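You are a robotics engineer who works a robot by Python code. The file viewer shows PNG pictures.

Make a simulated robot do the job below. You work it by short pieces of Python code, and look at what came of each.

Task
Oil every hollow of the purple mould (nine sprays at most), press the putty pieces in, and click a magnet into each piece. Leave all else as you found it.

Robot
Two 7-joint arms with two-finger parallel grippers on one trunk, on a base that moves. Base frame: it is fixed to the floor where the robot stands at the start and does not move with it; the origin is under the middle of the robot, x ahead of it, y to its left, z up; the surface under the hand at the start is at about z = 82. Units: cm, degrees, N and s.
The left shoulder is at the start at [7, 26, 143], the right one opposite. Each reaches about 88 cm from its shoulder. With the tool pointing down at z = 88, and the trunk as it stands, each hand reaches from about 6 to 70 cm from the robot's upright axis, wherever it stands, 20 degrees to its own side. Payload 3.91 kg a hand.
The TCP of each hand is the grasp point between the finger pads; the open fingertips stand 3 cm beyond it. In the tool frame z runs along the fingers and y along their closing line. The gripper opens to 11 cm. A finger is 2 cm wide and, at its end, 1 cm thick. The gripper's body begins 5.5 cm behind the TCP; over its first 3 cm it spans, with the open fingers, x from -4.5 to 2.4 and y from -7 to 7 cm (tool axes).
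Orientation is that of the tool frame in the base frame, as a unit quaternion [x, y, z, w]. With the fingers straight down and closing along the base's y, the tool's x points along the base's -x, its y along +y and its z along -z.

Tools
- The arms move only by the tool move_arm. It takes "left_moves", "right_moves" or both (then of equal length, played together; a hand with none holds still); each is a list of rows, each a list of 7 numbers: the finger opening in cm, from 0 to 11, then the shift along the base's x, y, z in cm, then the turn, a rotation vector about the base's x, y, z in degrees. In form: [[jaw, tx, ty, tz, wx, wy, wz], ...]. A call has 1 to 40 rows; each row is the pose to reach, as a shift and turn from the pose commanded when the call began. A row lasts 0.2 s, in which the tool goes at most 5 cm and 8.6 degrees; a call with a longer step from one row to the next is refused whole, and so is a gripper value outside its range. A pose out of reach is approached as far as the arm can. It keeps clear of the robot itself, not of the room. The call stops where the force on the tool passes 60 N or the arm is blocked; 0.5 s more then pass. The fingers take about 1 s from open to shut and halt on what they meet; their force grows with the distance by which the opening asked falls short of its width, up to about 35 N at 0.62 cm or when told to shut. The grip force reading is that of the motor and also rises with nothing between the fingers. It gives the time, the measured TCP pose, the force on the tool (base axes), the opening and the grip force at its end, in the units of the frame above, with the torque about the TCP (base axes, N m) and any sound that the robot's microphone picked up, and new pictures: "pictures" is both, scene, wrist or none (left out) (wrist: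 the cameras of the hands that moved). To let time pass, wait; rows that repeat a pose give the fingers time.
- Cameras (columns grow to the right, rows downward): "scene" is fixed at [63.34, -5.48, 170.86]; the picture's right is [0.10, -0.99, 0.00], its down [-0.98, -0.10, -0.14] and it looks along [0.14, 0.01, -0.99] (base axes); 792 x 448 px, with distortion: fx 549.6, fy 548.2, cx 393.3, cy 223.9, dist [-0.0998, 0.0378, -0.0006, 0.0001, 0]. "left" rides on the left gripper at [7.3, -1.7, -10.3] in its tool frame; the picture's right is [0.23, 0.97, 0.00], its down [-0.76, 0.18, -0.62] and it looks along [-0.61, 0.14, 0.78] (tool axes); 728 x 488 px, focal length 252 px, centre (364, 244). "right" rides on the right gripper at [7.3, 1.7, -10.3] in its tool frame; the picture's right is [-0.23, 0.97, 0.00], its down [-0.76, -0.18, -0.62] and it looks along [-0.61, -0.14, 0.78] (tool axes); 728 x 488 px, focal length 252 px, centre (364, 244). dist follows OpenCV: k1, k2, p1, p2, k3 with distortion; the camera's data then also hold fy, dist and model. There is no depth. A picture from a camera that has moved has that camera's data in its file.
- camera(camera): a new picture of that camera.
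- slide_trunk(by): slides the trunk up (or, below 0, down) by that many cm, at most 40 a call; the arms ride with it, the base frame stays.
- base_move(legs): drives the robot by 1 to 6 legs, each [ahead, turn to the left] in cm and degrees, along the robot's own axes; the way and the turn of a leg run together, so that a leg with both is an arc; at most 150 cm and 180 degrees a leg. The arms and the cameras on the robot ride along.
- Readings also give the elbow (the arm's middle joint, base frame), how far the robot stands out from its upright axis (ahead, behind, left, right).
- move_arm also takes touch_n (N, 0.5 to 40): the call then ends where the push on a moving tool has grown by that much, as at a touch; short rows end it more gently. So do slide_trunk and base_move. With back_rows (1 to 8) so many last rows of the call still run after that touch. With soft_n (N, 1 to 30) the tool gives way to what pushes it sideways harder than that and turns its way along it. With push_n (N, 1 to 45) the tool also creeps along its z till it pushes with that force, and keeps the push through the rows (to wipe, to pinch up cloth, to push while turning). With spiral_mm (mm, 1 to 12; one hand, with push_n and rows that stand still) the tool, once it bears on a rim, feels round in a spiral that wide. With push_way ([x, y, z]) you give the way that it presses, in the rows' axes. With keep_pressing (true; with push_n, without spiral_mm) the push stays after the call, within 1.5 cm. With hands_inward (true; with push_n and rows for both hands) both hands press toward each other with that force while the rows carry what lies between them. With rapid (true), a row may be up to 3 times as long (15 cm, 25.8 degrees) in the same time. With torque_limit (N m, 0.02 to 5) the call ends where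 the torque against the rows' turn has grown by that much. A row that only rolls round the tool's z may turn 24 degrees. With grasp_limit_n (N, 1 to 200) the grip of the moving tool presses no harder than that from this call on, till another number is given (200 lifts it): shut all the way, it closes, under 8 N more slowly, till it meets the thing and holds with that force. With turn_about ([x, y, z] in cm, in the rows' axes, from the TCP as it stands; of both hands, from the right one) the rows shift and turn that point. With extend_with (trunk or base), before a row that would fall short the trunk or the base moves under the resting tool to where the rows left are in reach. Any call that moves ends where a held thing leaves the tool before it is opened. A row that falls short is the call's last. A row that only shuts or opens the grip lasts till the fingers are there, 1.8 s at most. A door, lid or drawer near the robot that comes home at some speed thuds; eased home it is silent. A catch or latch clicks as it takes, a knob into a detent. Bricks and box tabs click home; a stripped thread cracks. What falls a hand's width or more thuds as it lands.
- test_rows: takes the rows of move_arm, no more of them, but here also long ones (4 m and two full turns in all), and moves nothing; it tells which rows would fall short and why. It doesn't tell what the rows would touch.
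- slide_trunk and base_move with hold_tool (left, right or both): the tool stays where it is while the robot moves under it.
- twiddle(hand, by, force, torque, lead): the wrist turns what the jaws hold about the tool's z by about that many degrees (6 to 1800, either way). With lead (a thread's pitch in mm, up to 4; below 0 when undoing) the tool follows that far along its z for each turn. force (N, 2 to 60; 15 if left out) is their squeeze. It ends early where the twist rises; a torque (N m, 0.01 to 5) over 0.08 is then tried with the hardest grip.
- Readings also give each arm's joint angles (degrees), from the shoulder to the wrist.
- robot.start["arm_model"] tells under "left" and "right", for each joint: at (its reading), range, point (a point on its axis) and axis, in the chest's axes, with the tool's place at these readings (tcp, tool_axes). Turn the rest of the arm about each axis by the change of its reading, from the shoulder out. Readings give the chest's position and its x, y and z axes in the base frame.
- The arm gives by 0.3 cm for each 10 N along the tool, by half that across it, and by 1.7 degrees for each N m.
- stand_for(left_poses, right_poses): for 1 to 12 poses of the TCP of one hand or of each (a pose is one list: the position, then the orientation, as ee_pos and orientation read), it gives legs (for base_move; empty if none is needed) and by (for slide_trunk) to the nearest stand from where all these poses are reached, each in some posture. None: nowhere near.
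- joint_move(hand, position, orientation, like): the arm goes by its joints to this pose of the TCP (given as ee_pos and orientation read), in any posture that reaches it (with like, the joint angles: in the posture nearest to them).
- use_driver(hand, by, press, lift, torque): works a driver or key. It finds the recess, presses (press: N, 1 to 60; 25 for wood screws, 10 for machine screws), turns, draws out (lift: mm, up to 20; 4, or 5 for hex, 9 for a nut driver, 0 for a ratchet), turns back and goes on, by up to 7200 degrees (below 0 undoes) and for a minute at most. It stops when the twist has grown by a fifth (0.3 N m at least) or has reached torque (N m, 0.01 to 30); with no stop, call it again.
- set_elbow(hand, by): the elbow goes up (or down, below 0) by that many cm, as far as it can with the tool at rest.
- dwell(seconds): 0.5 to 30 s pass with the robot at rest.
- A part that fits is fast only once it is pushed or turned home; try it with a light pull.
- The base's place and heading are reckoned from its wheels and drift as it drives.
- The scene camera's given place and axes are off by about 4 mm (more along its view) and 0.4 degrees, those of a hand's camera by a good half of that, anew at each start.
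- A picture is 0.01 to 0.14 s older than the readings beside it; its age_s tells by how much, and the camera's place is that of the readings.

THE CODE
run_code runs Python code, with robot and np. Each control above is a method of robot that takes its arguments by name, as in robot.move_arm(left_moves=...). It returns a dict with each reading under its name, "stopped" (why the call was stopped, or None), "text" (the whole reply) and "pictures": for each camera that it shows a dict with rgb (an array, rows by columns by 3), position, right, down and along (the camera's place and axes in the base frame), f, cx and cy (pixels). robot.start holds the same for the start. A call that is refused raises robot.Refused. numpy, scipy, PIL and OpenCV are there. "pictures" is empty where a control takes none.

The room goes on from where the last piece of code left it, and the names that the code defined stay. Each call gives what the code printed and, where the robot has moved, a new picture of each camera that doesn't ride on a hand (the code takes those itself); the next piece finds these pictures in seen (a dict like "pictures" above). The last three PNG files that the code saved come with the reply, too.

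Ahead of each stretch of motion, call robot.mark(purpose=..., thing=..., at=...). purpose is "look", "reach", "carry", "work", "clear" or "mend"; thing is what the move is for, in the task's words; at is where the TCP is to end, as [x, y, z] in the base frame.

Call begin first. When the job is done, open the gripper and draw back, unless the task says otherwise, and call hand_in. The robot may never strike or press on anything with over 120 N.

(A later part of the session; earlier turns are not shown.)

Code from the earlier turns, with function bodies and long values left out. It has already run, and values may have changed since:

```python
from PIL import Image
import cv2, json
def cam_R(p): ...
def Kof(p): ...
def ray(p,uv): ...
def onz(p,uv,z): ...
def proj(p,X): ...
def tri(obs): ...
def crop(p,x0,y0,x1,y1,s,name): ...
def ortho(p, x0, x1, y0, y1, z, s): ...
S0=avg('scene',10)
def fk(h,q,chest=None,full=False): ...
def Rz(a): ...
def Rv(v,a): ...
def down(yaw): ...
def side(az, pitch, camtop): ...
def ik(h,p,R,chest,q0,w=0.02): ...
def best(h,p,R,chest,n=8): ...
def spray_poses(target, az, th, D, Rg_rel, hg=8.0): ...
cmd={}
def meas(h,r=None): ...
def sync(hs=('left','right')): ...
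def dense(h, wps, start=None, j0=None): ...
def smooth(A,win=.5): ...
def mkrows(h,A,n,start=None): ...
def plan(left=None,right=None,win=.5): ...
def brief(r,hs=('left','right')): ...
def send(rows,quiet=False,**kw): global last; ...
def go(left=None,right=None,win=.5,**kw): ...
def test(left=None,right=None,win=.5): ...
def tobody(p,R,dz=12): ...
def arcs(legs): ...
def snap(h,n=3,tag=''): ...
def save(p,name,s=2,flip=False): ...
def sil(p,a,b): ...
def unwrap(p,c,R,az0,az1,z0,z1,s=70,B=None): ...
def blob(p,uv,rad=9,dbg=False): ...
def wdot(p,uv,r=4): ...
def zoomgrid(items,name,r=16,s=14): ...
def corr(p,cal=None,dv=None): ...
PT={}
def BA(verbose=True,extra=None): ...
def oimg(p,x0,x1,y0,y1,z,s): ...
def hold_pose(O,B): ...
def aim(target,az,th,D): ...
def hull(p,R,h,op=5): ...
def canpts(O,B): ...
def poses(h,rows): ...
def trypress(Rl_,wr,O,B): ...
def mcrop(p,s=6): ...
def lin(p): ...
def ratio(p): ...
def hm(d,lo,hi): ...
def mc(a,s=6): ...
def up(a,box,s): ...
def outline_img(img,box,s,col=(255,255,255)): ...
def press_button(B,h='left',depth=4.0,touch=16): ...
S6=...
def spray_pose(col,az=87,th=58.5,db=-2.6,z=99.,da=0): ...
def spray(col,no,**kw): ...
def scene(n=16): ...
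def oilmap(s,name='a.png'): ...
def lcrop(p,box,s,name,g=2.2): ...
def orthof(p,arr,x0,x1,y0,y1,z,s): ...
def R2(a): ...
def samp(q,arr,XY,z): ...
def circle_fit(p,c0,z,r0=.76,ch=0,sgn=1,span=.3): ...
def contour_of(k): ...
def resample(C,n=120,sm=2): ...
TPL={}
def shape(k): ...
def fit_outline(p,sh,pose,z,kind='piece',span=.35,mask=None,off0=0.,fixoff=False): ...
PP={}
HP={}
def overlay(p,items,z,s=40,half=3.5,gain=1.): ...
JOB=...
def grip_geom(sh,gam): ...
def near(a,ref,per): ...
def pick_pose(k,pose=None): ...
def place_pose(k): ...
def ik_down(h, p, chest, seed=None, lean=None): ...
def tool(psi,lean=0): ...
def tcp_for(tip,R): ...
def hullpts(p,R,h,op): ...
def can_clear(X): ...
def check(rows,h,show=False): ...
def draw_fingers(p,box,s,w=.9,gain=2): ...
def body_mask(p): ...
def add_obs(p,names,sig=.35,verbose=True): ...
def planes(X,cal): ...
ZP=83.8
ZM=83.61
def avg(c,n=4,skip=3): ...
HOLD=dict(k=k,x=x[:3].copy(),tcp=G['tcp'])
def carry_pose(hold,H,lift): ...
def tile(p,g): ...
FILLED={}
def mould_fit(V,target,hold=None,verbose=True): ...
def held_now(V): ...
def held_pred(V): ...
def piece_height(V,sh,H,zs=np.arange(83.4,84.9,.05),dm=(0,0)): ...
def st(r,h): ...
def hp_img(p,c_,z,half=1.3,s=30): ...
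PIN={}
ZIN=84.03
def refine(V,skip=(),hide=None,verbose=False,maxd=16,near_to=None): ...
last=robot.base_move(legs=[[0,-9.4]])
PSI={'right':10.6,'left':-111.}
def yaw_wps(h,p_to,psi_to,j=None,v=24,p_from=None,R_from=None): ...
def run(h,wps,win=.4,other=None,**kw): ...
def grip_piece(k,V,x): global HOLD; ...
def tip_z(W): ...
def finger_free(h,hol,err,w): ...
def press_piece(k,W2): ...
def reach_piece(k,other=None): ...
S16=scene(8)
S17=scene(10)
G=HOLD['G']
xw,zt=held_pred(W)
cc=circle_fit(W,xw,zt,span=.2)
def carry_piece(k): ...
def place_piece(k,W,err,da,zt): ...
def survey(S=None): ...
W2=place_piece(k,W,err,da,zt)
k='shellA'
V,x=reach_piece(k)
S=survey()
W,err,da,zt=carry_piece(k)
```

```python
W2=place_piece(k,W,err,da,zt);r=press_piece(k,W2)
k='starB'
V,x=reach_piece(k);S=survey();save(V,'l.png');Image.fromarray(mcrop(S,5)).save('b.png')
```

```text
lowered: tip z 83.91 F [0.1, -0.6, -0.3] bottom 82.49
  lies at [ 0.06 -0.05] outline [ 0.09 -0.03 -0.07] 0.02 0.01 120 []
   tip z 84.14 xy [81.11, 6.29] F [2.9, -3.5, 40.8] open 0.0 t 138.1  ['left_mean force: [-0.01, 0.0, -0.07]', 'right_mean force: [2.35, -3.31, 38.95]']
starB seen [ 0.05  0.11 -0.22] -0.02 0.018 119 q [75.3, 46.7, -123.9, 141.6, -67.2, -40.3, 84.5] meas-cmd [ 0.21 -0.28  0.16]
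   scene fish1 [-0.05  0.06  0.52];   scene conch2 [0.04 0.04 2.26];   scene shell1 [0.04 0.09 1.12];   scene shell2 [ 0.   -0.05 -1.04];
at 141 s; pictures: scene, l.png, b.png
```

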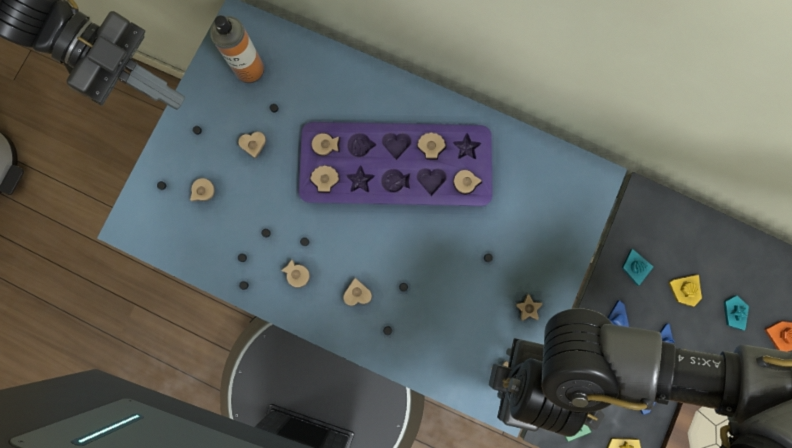

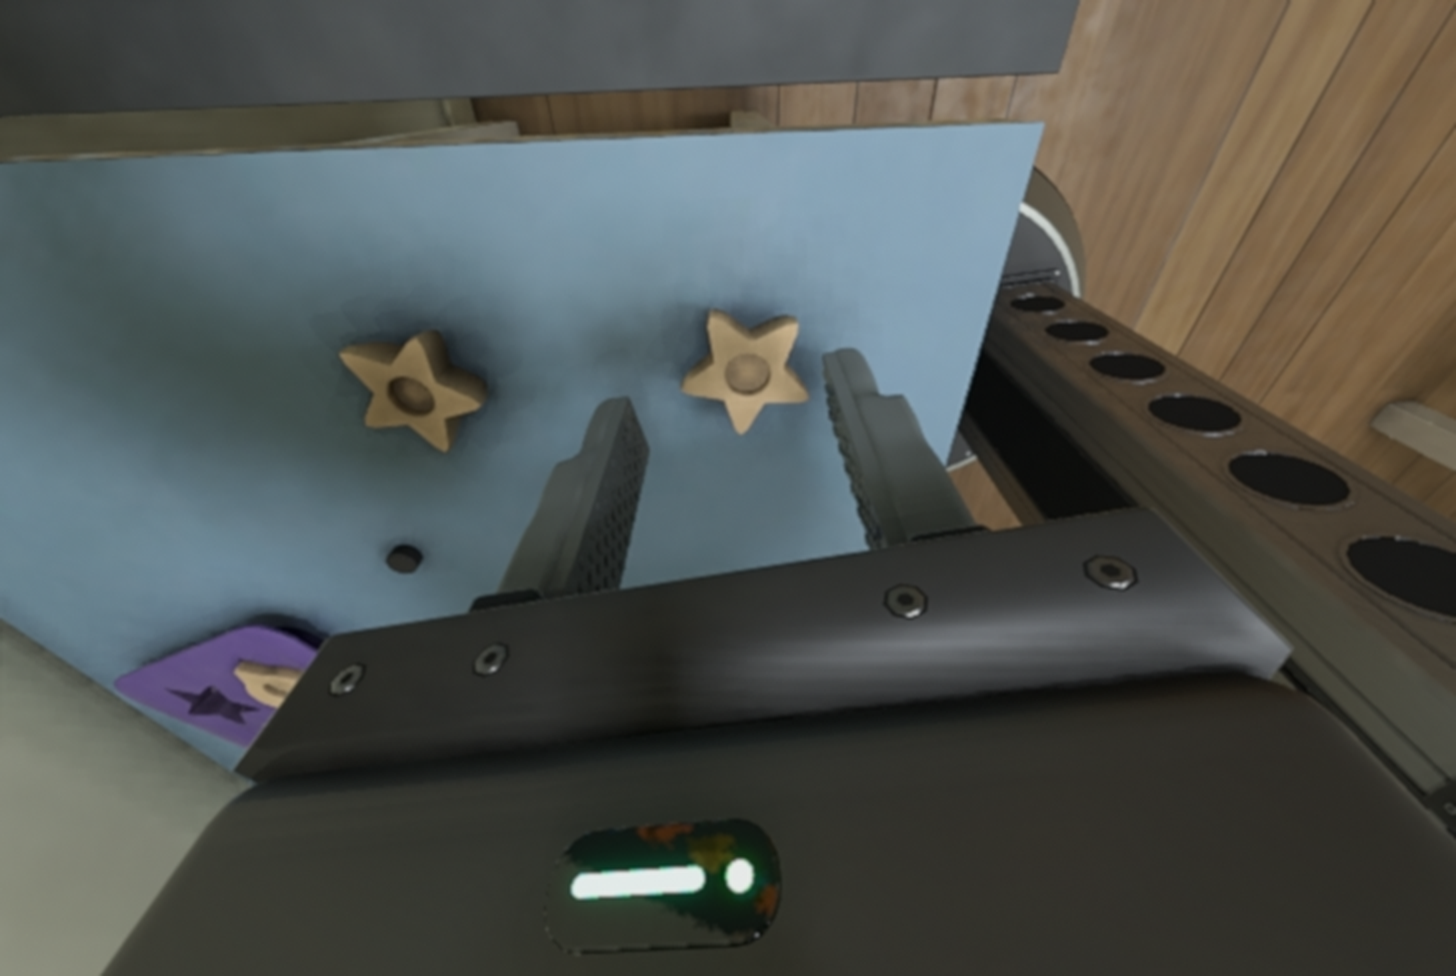

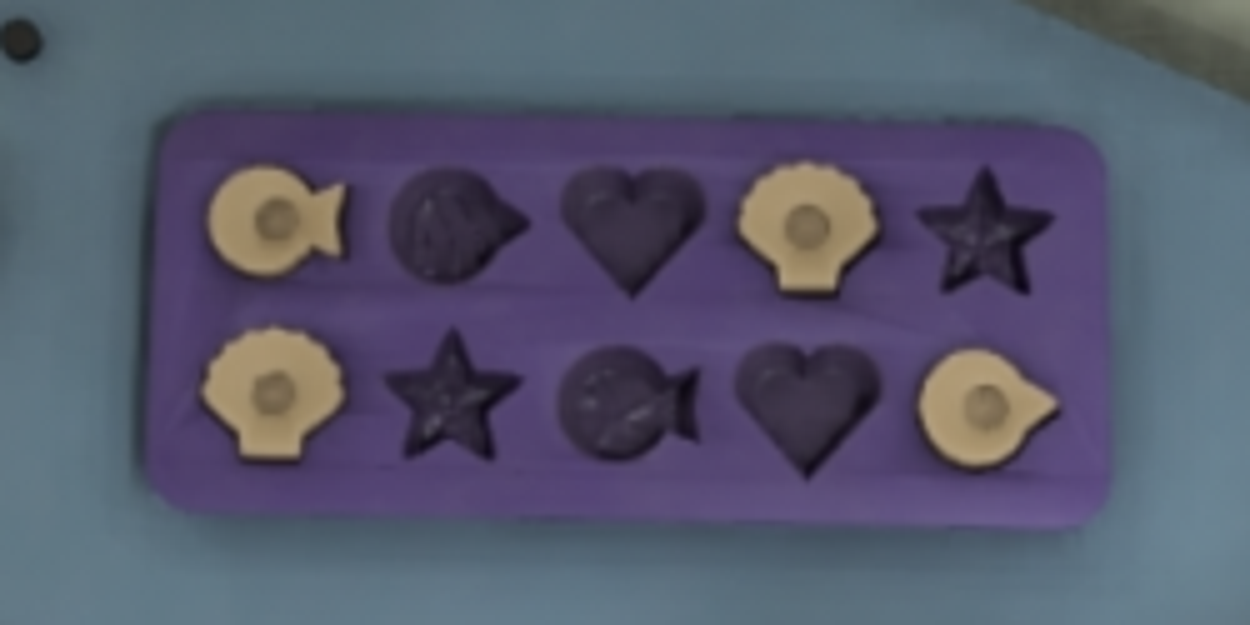

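```python
S=scene(24);box=(340,126,490,200)
Image.fromarray(np.vstack([outline_img(hm(up(ratio(S)-ratio(S0),box,9),-.1,.6),box,9),outline_img(hm(up(ratio(S6)-ratio(S0),box,9),-.1,.6),box,9)])).save('a.png')
grip_piece(k,V,x);save(HOLD['G'],'l.png');W,err,da,zt=carry_piece(k);save(W,'r.png')
```

```text
gripped 3.92 of 4.0 force 9.7 moved [-0.07  0.05 -1.81] -0.04 0.017 101 tip z 83.16
  hover: features 4 shift [ 0.03 -0.04 -0.05] slip [0.01 0.02] err [ 0.06 -0.05] -0.1 open 3.91 q [80.9, -4.9, -112.5, 79.9, -66.8, -5.5, 66.6]
at 147 s; pictures: scene, a.png, l.png, r.png
```

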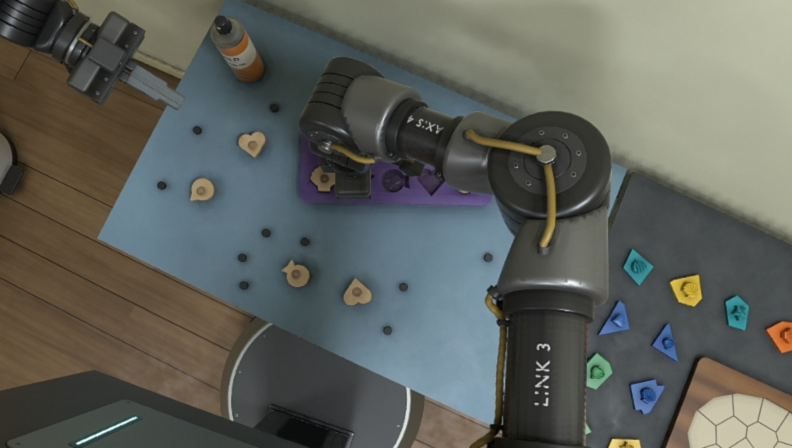

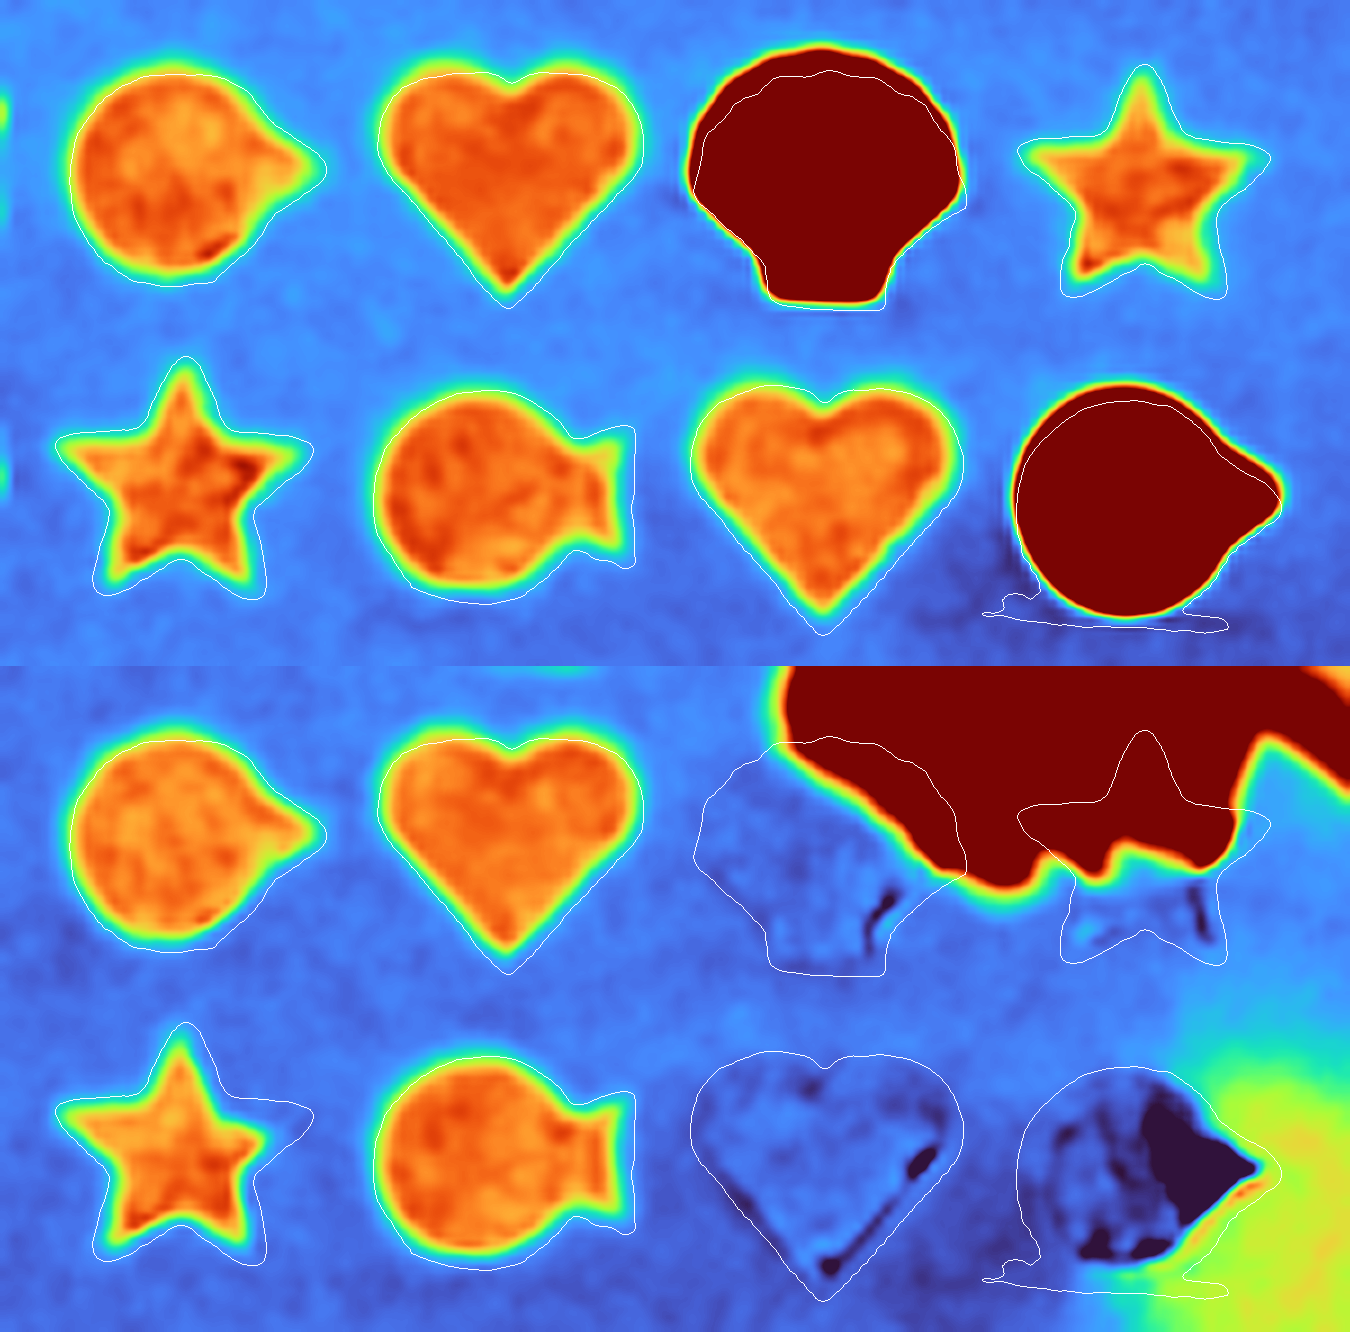

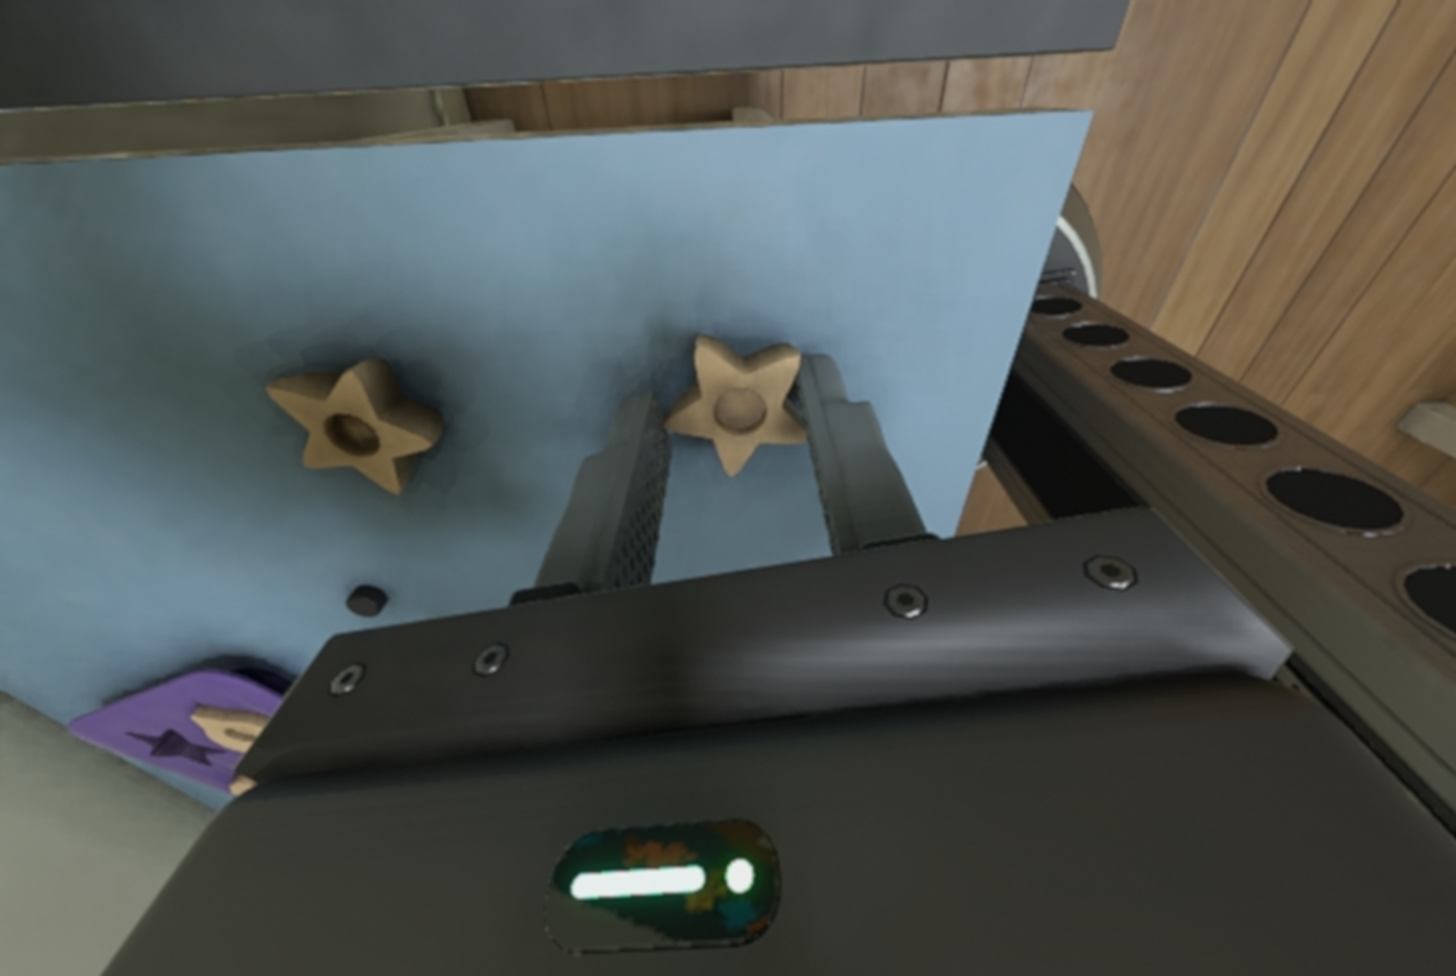

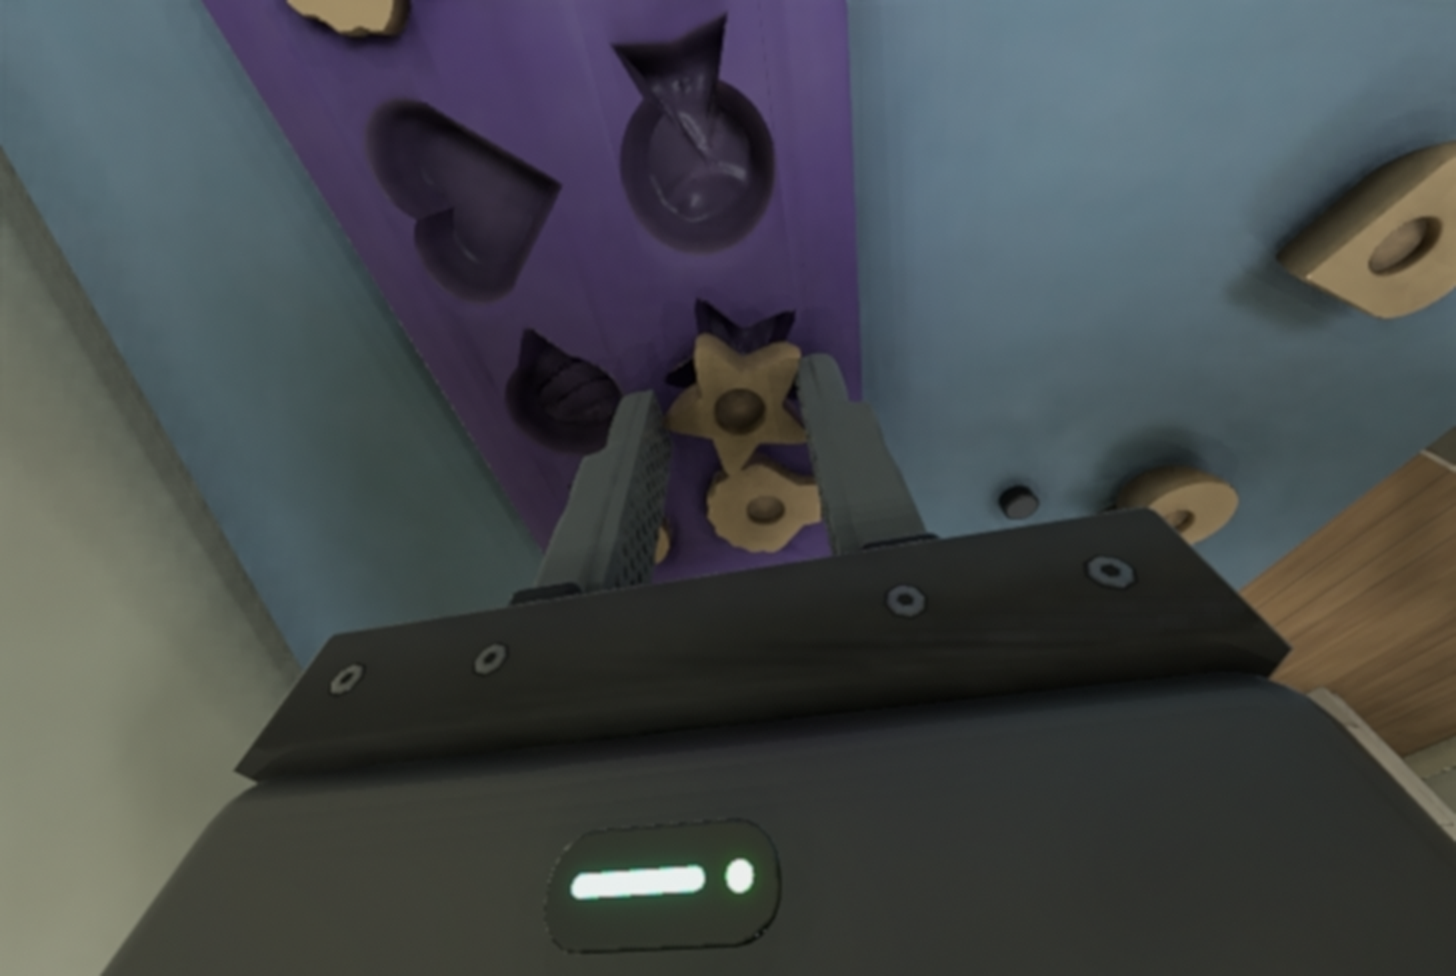

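```python
W2=place_piece(k,W,err,da,zt);save(W2,'a.png');r=press_piece(k,W2)
k='starA'
V,x=reach_piece(k);S=survey();grip_piece(k,V,x);W,err,da,zt=carry_piece(k);save(W,'r.png');Image.fromarray(mcrop(S,5)).save('b.png')
```

```text
lowered: tip z 83.95 F [0.3, -0.6, 1.1] bottom 82.96
  lies at [ 0.06 -0.05] outline [ 0.05 -0.02 -0.19] -0.02 0.021 120 []
   tip z 84.06 xy [81.44, 0.57] F [-1.9, -4.7, 40.6] open 0.0 t 151.6  ['left_mean force: [-0.55, 0.27, 0.24]', 'right_mean force: [-2.74, -3.83, 40.75]']
starA seen [-0.    0.09  0.17] -0.03 0.021 120 q [82.6, 46.5, -121.6, 124.2, -60.6, -24.1, 52.3] meas-cmd [-0.16  0.25 -0.28]
   scene fish1 [-0.05  0.06  0.52];   scene conch2 [0.05 0.04 2.02];   scene shell1 [0.04 0.09 1.22];   scene shell2 [ 0.   -0.05 -1.  ];   scene star2 [ 0.02 -0.03 -0.3 ];
  gripped 3.89 of 4.0 force 10.0 moved [ 0.19 -0.06  3.03] -0.03 0.015 100 tip z 83.22
  hover: features 1 shift [-0.03 -0.17 -0.08] slip [ 0.01 -0.  ] err [0.03 0.02] 0.4 open 3.89 q [83.5, 10.5, -114.5, 69.1, -63.7, 3.1, 46.6]
at 159 s; pictures: scene, a.png, r.png, b.png
```

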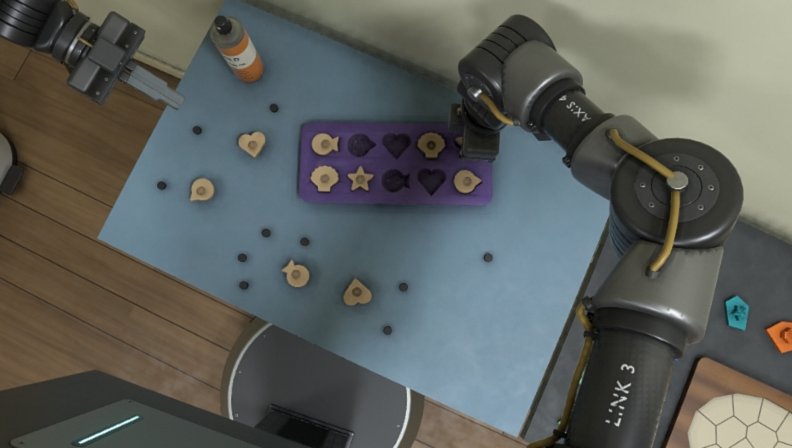

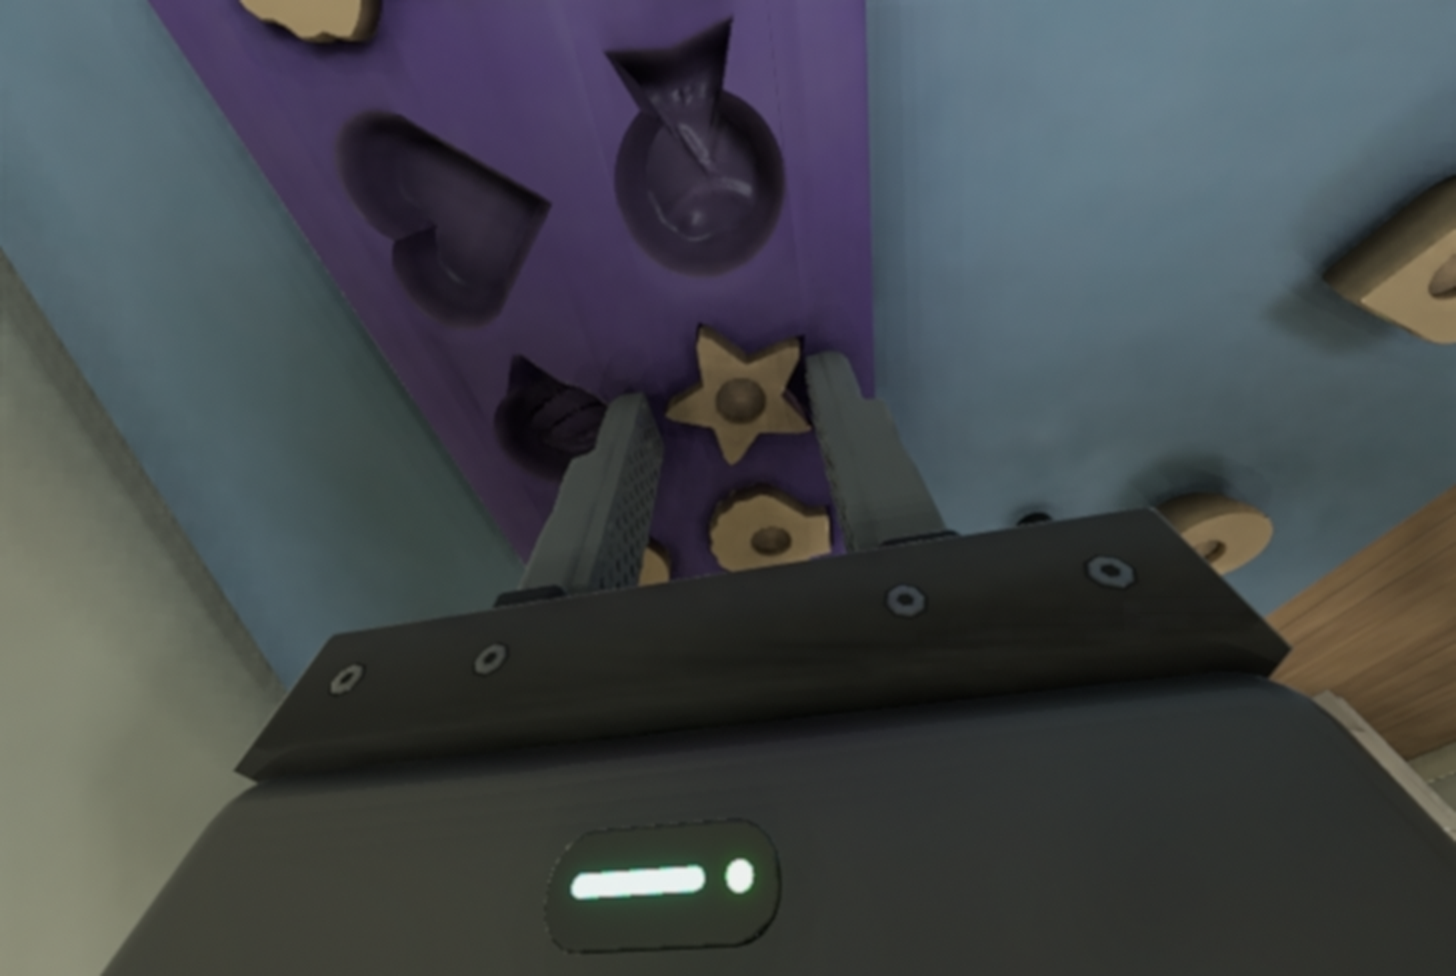

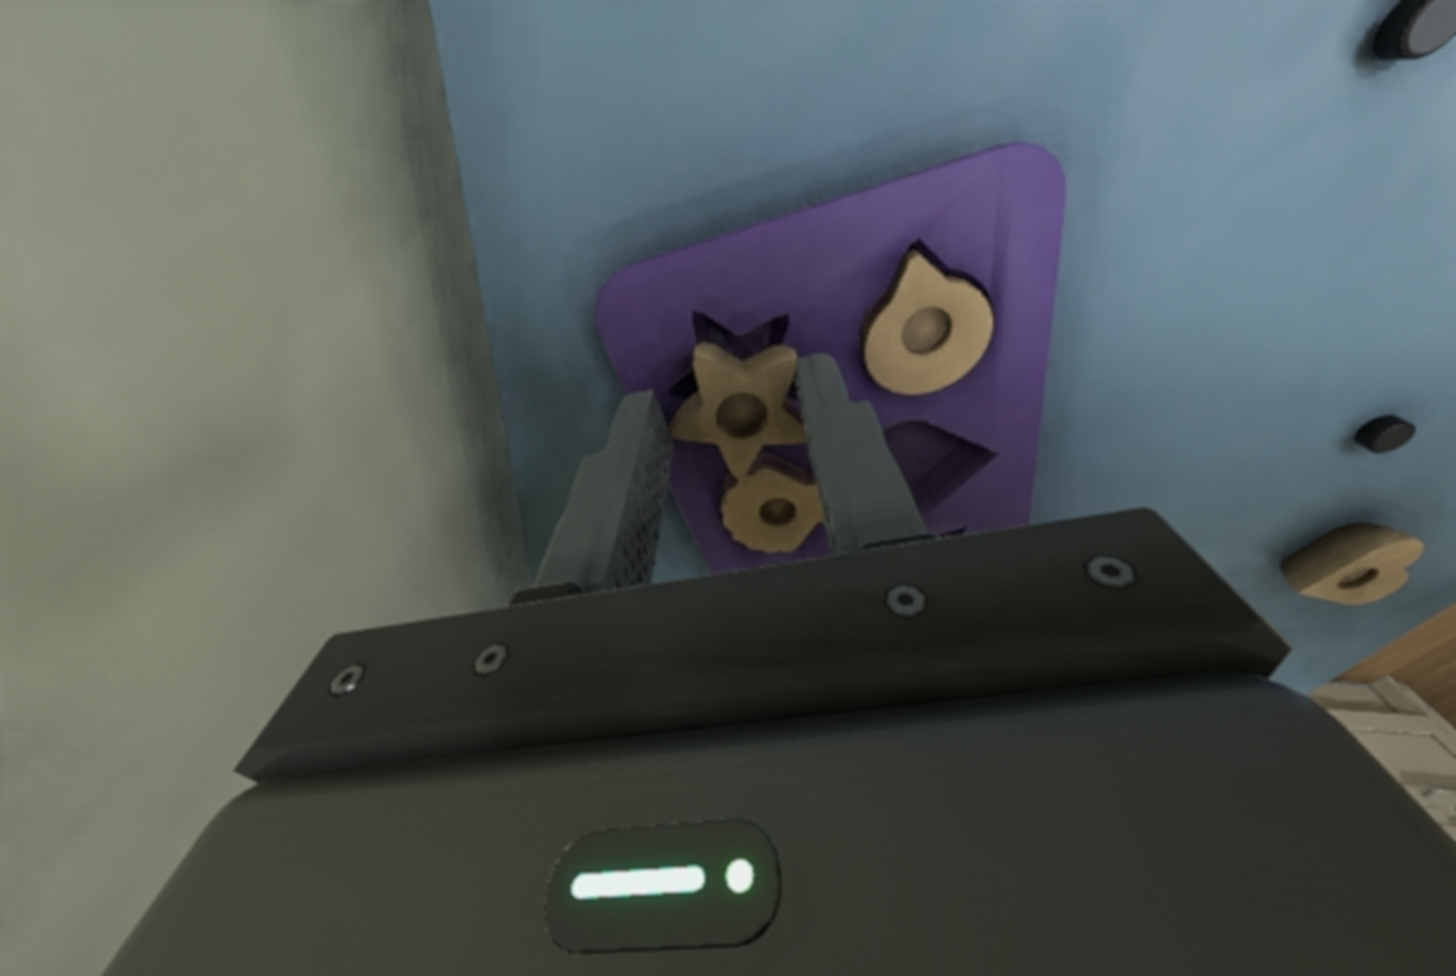

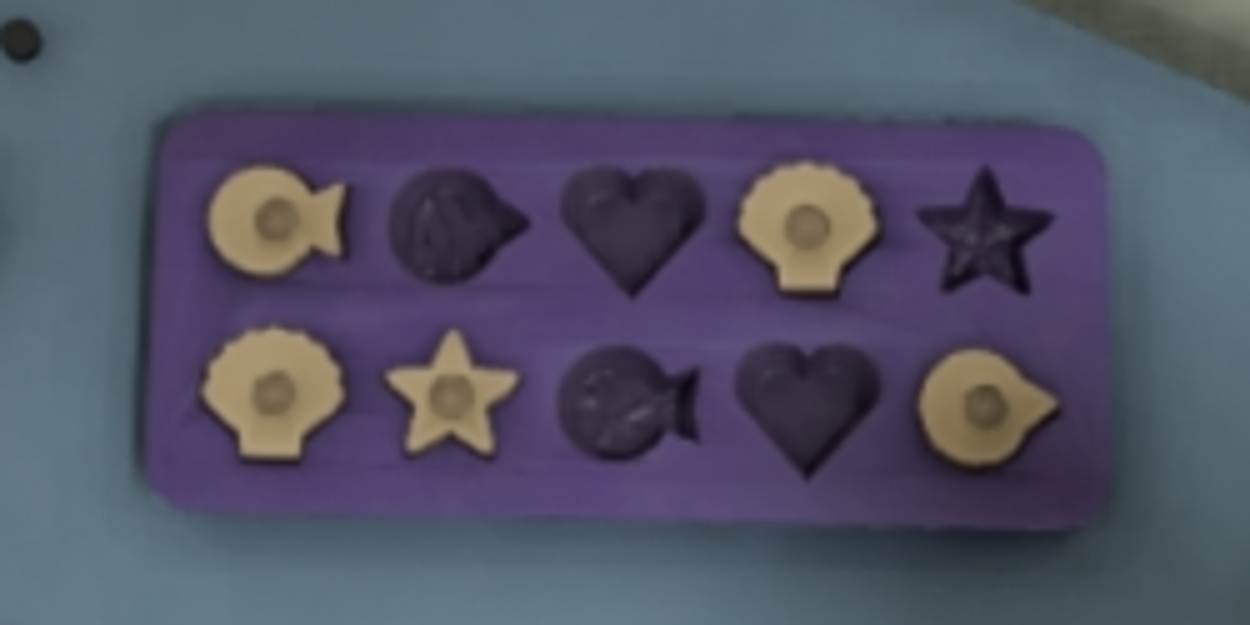

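```python
xw,_=held_pred(W);T=TPL['star'][0]@R2(xw[2]).T*1.03+xw[:2]
mm=body_mask(W).astype(np.uint8);cv2.fillConvexPoly(mm,cv2.convexHull(proj(corr(W),np.r_[np.c_[T,np.full(len(T),zt)],np.c_[T*.8+xw[:2]*.2,np.full(len(T),zt-1.8)]]).astype(np.int32)),1)
xs=fit_outline(W,'star',HP['star1'],ZM,'hollow',span=.3,mask=mm>0,off0=.05,fixoff=True);print(xs[0][:3]-HP['star1'],xs[1:])
print(circle_fit(W,PIN['shell1'],ZIN,span=.25)[0]-PIN['shell1'][:2],circle_fit(W,PIN['conch2'],ZIN,span=.25)[0]-PIN['conch2'][:2])
Image.fromarray(np.hstack(overlay(W,[('star',np.r_[HP['star1'],.05])],ZM,80,gain=2.2)+overlay(W,[('star',xw)],zt,80,gain=1.6))).save('a.png')
```

```text
[ 0.02620478 -0.01392179  0.37203138] (0.009289035144694036, 41)
[ 0.02569839 -0.01756   ] [-0.00466943  0.00076275]
at 159 s; pictures: a.png
```

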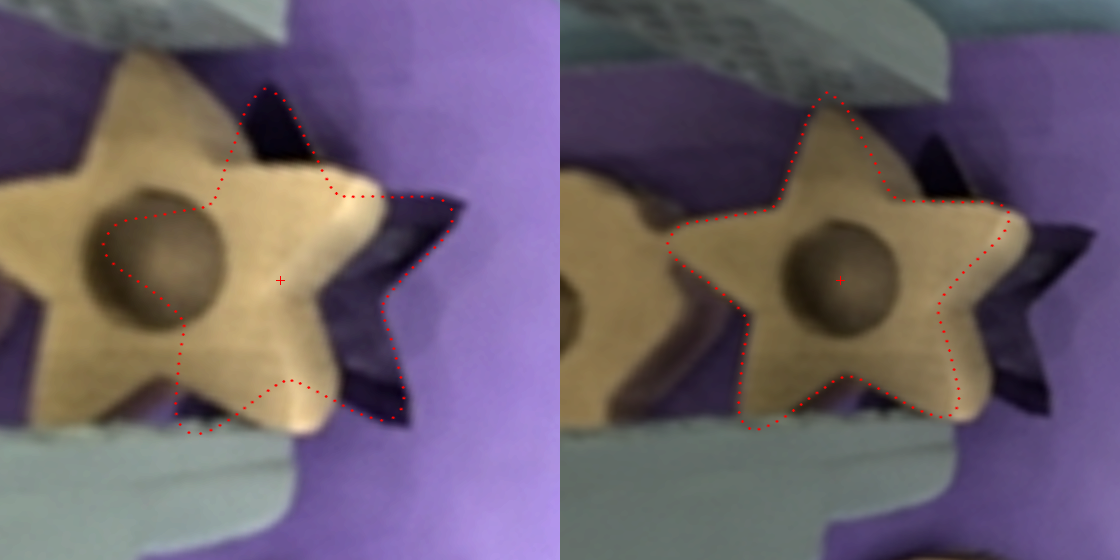

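```python
W2=place_piece(k,W,err,da,zt);r=press_piece(k,W2)
k='heartB'
g_,w_=grip_geom('heart',-48.6);print(g_,w_,grip_geom('heart',48.6))
V,x=reach_piece(k);S=survey();grip_piece(k,V,x);save(HOLD['G'],'l.png');W,err,da,zt=carry_piece(k);save(W,'r.png');Image.fromarray(mcrop(S,5)).save('b.png')
```

```text
lowered: tip z 83.83 F [-0.6, -0.1, -0.7] bottom 82.60
  lies at [ 0.09 -0.05] outline [ 0.08 -0.01 -0.51] -0.02 0.019 120 []
   tip z 84.00 xy [88.52, -16.28] F [-4.8, -4.4, 34.3] open 0.0 t 164.4  ['left_mean force: [-0.15, -0.27, -0.21]', 'right_mean force: [-4.45, -4.05, 33.56]']
[-0.27921153  0.42255353] 3.949163918691303 (array([-0.28035179, -0.4238469 ]), np.float64(3.9483945739255164))
heartB seen [-0.   -0.01 -0.53] 0.04 0.01 120 q [78.5, -4.0, -117.7, 119.4, -72.1, -22.9, 144.8] meas-cmd [-0.13  0.07  0.11]
   scene fish1 [-0.01  0.08 -0.17];   scene conch2 hidden;   scene shell1 [0.05 0.1  1.18];   scene shell2 [ 0.02 -0.04 -0.72];   scene star2 [ 0.04 -0.03 -0.01];   scene star1 [ 0.05 -0.06 -0.15];
  gripped 3.96 of 3.95 force 10.6 moved [ 0.08 -0.06 -0.46] 0.04 0.01 88 tip z 83.16
  hover: features 4 shift [ 0.17 -0.08  0.01] slip [-0.01  0.  ] err [-0.16  0.25] 0.6 open 3.96 q [89.4, 7.2, -127.2, 88.1, -52.8, 0.8, -67.6]
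at 175 s; pictures: scene, l.png, r.png, b.png
```

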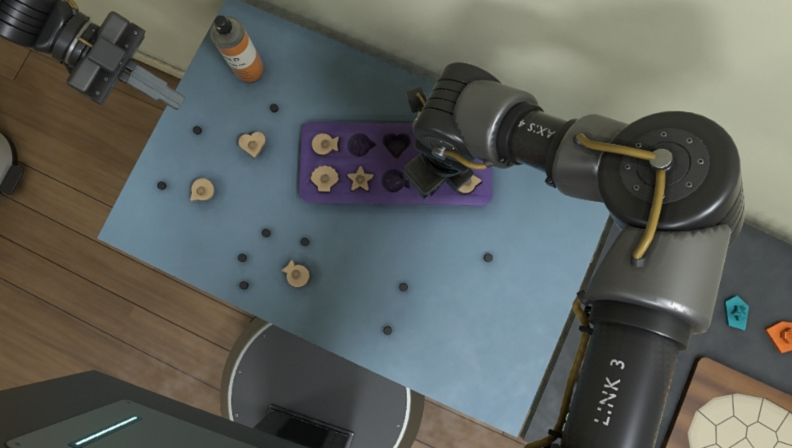

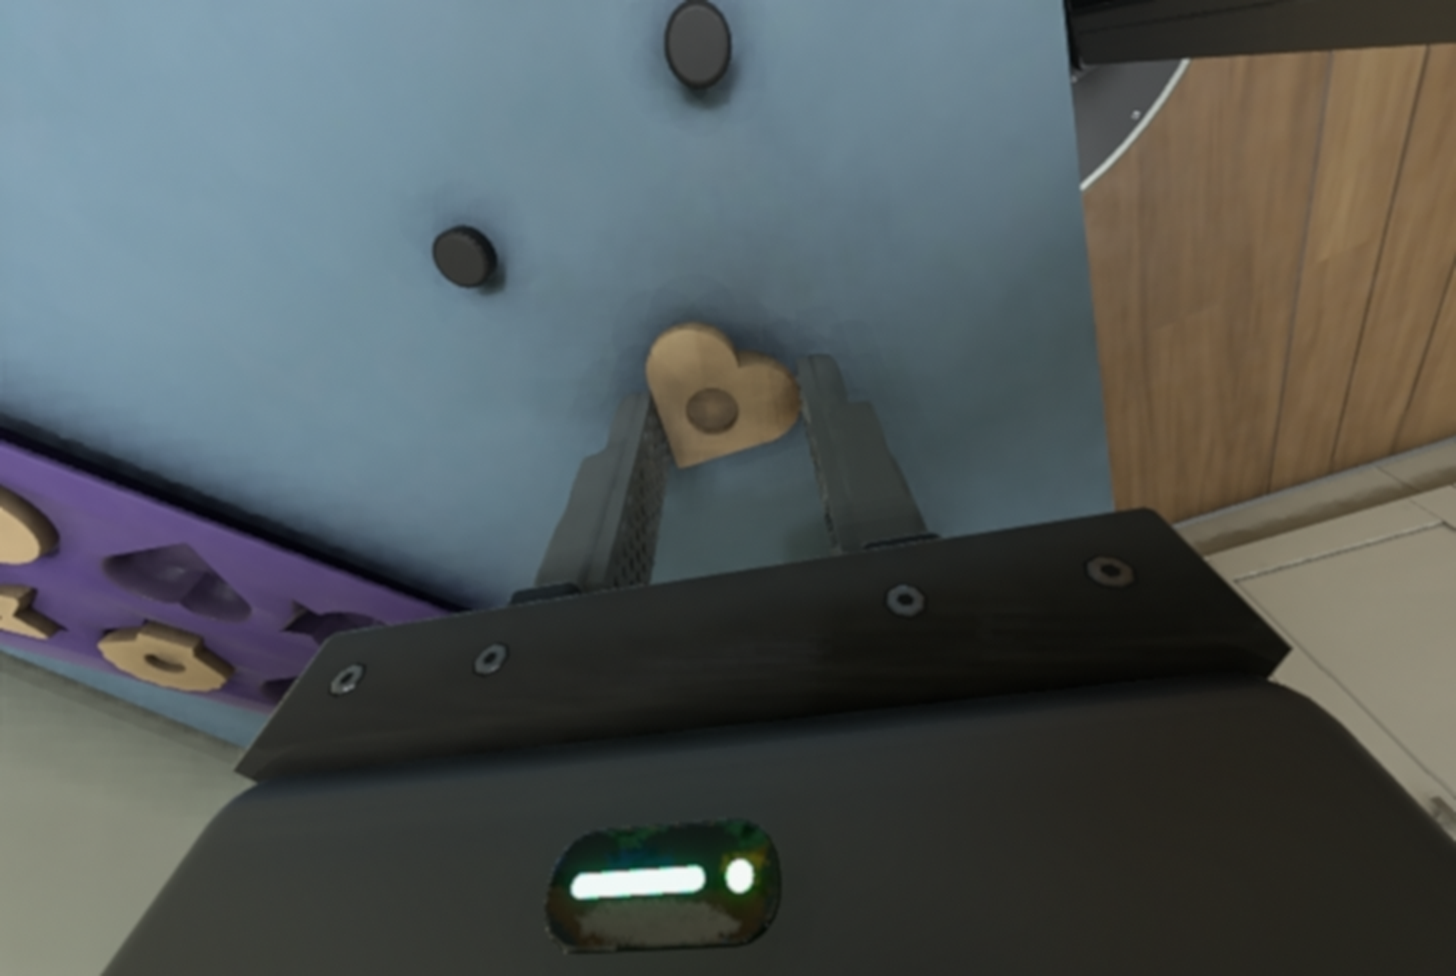

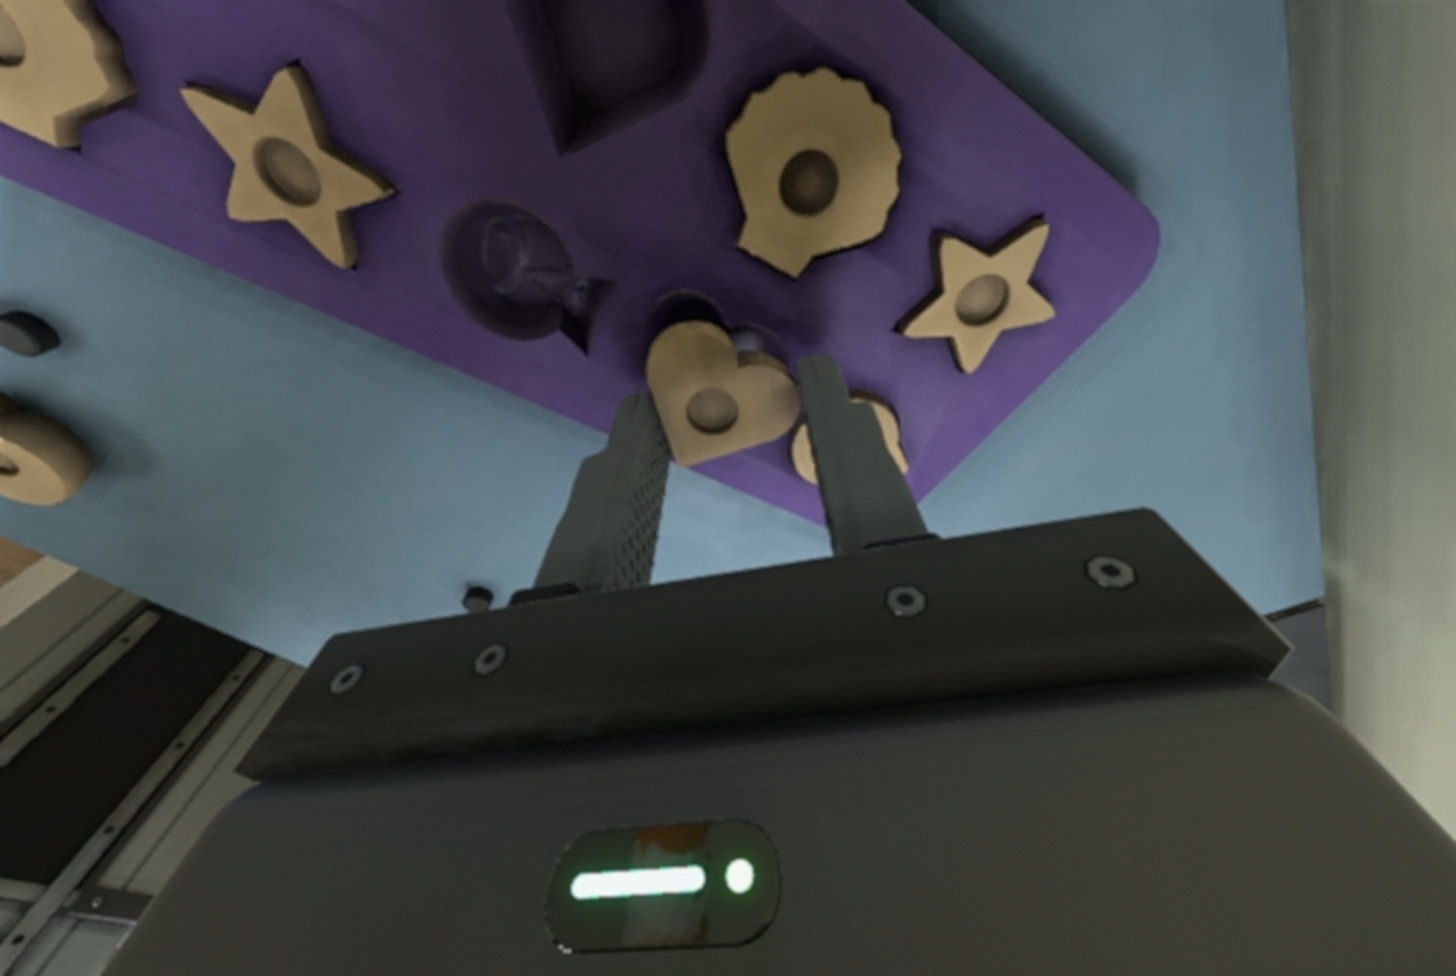

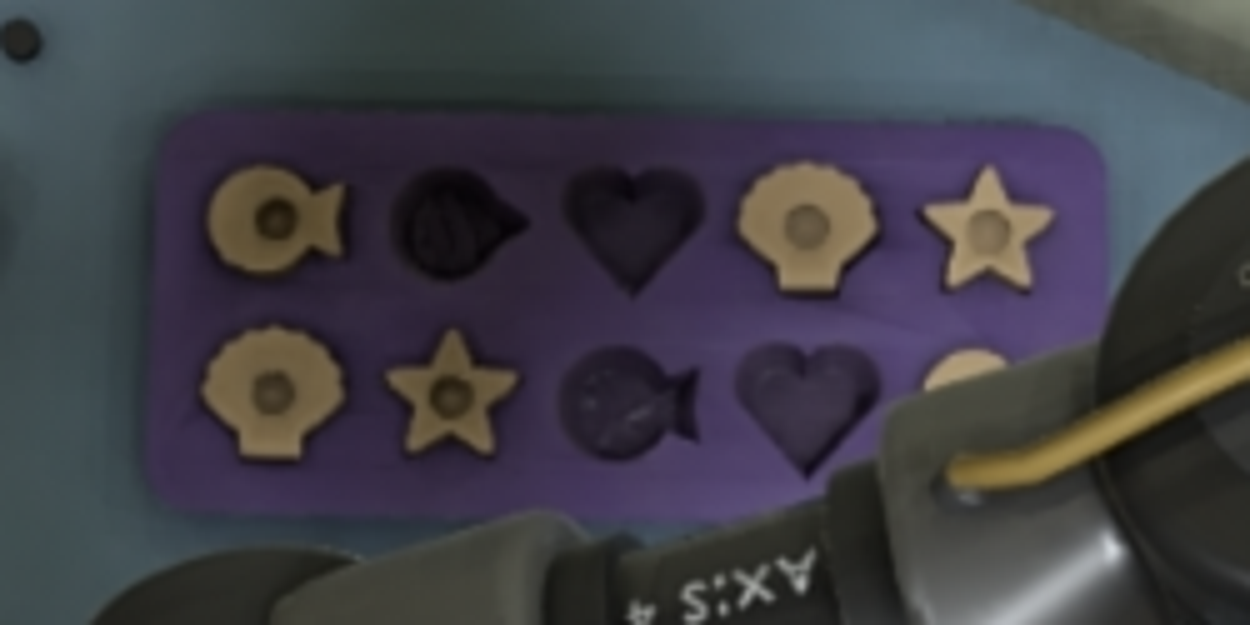

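```python
W2=place_piece(k,W,err,da,zt);r=press_piece(k,W2)
p0=cmd['right'][0]
other=dict(right=[dict(p=np.r_[p0[:2],89.5],v=12),dict(p=np.r_[PT['m9'][:2],89.5],j=2.8,v=18)])
k='heartA';sync(['left'])
V,x=reach_piece(k,other=other);S=survey();save(V,'l.png');Image.fromarray(mcrop(S,5)).save('b.png');brief(last)
```

```text
lowered: tip z 84.00 F [-0.4, -0.2, 0.1] bottom 82.62
  lies at [-0.01  0.12] outline [-0.02  0.12 -0.34] 0.03 0.009 120 []
   tip z 84.14 xy [82.36, -11.24] F [-4.8, -5.3, 41.8] open 0.0 t 180.3  ['left_mean force: [0.0, 0.27, 0.0]', 'right_mean force: [-3.92, -5.02, 42.16]']
heartA seen [ 0.02  0.07 -0.19] 0.02 0.009 120 q [77.9, 27.0, -105.5, 97.9, -70.5, -13.4, 52.1] meas-cmd [ 0.45 -0.05 -0.28]
   scene fish1 [-0.05  0.06  0.48];   scene conch2 hidden;   scene shell1 [0.09 0.12 1.23];   scene shell2 [ 0.   -0.05 -1.05];   scene star2 [ 0.02 -0.03 -0.37];   scene star1 [ 0.05 -0.05 -0.22];   scene heart2 [ 0.01  0.12 -0.29];
left pos [86.63, 18.39, 88.32] F [0.0, 0.5, -1.6] open 5.3 grip 0.1 q [77.9, 27.0, -105.5, 97.9, -70.5, -13.4, 52.1] elb [84.81, 40.27, 123.26]
right pos [70.83, -21.36, 89.43] F [0.2, -0.3, 0.2] open 2.81 grip 0.1 q [89.3, 29.0, -126.3, 115.7, -56.6, -15.3, -67.3] elb [66.01, -40.21, 129.08]
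stopped: None | time: 183.2 | left joints allow a turn about the tool's z of: [230.0, -120.0] | right joints allow a turn about the tool's z of: [240.0, -110.0]
at 183 s; pictures: scene, l.png, b.png
```

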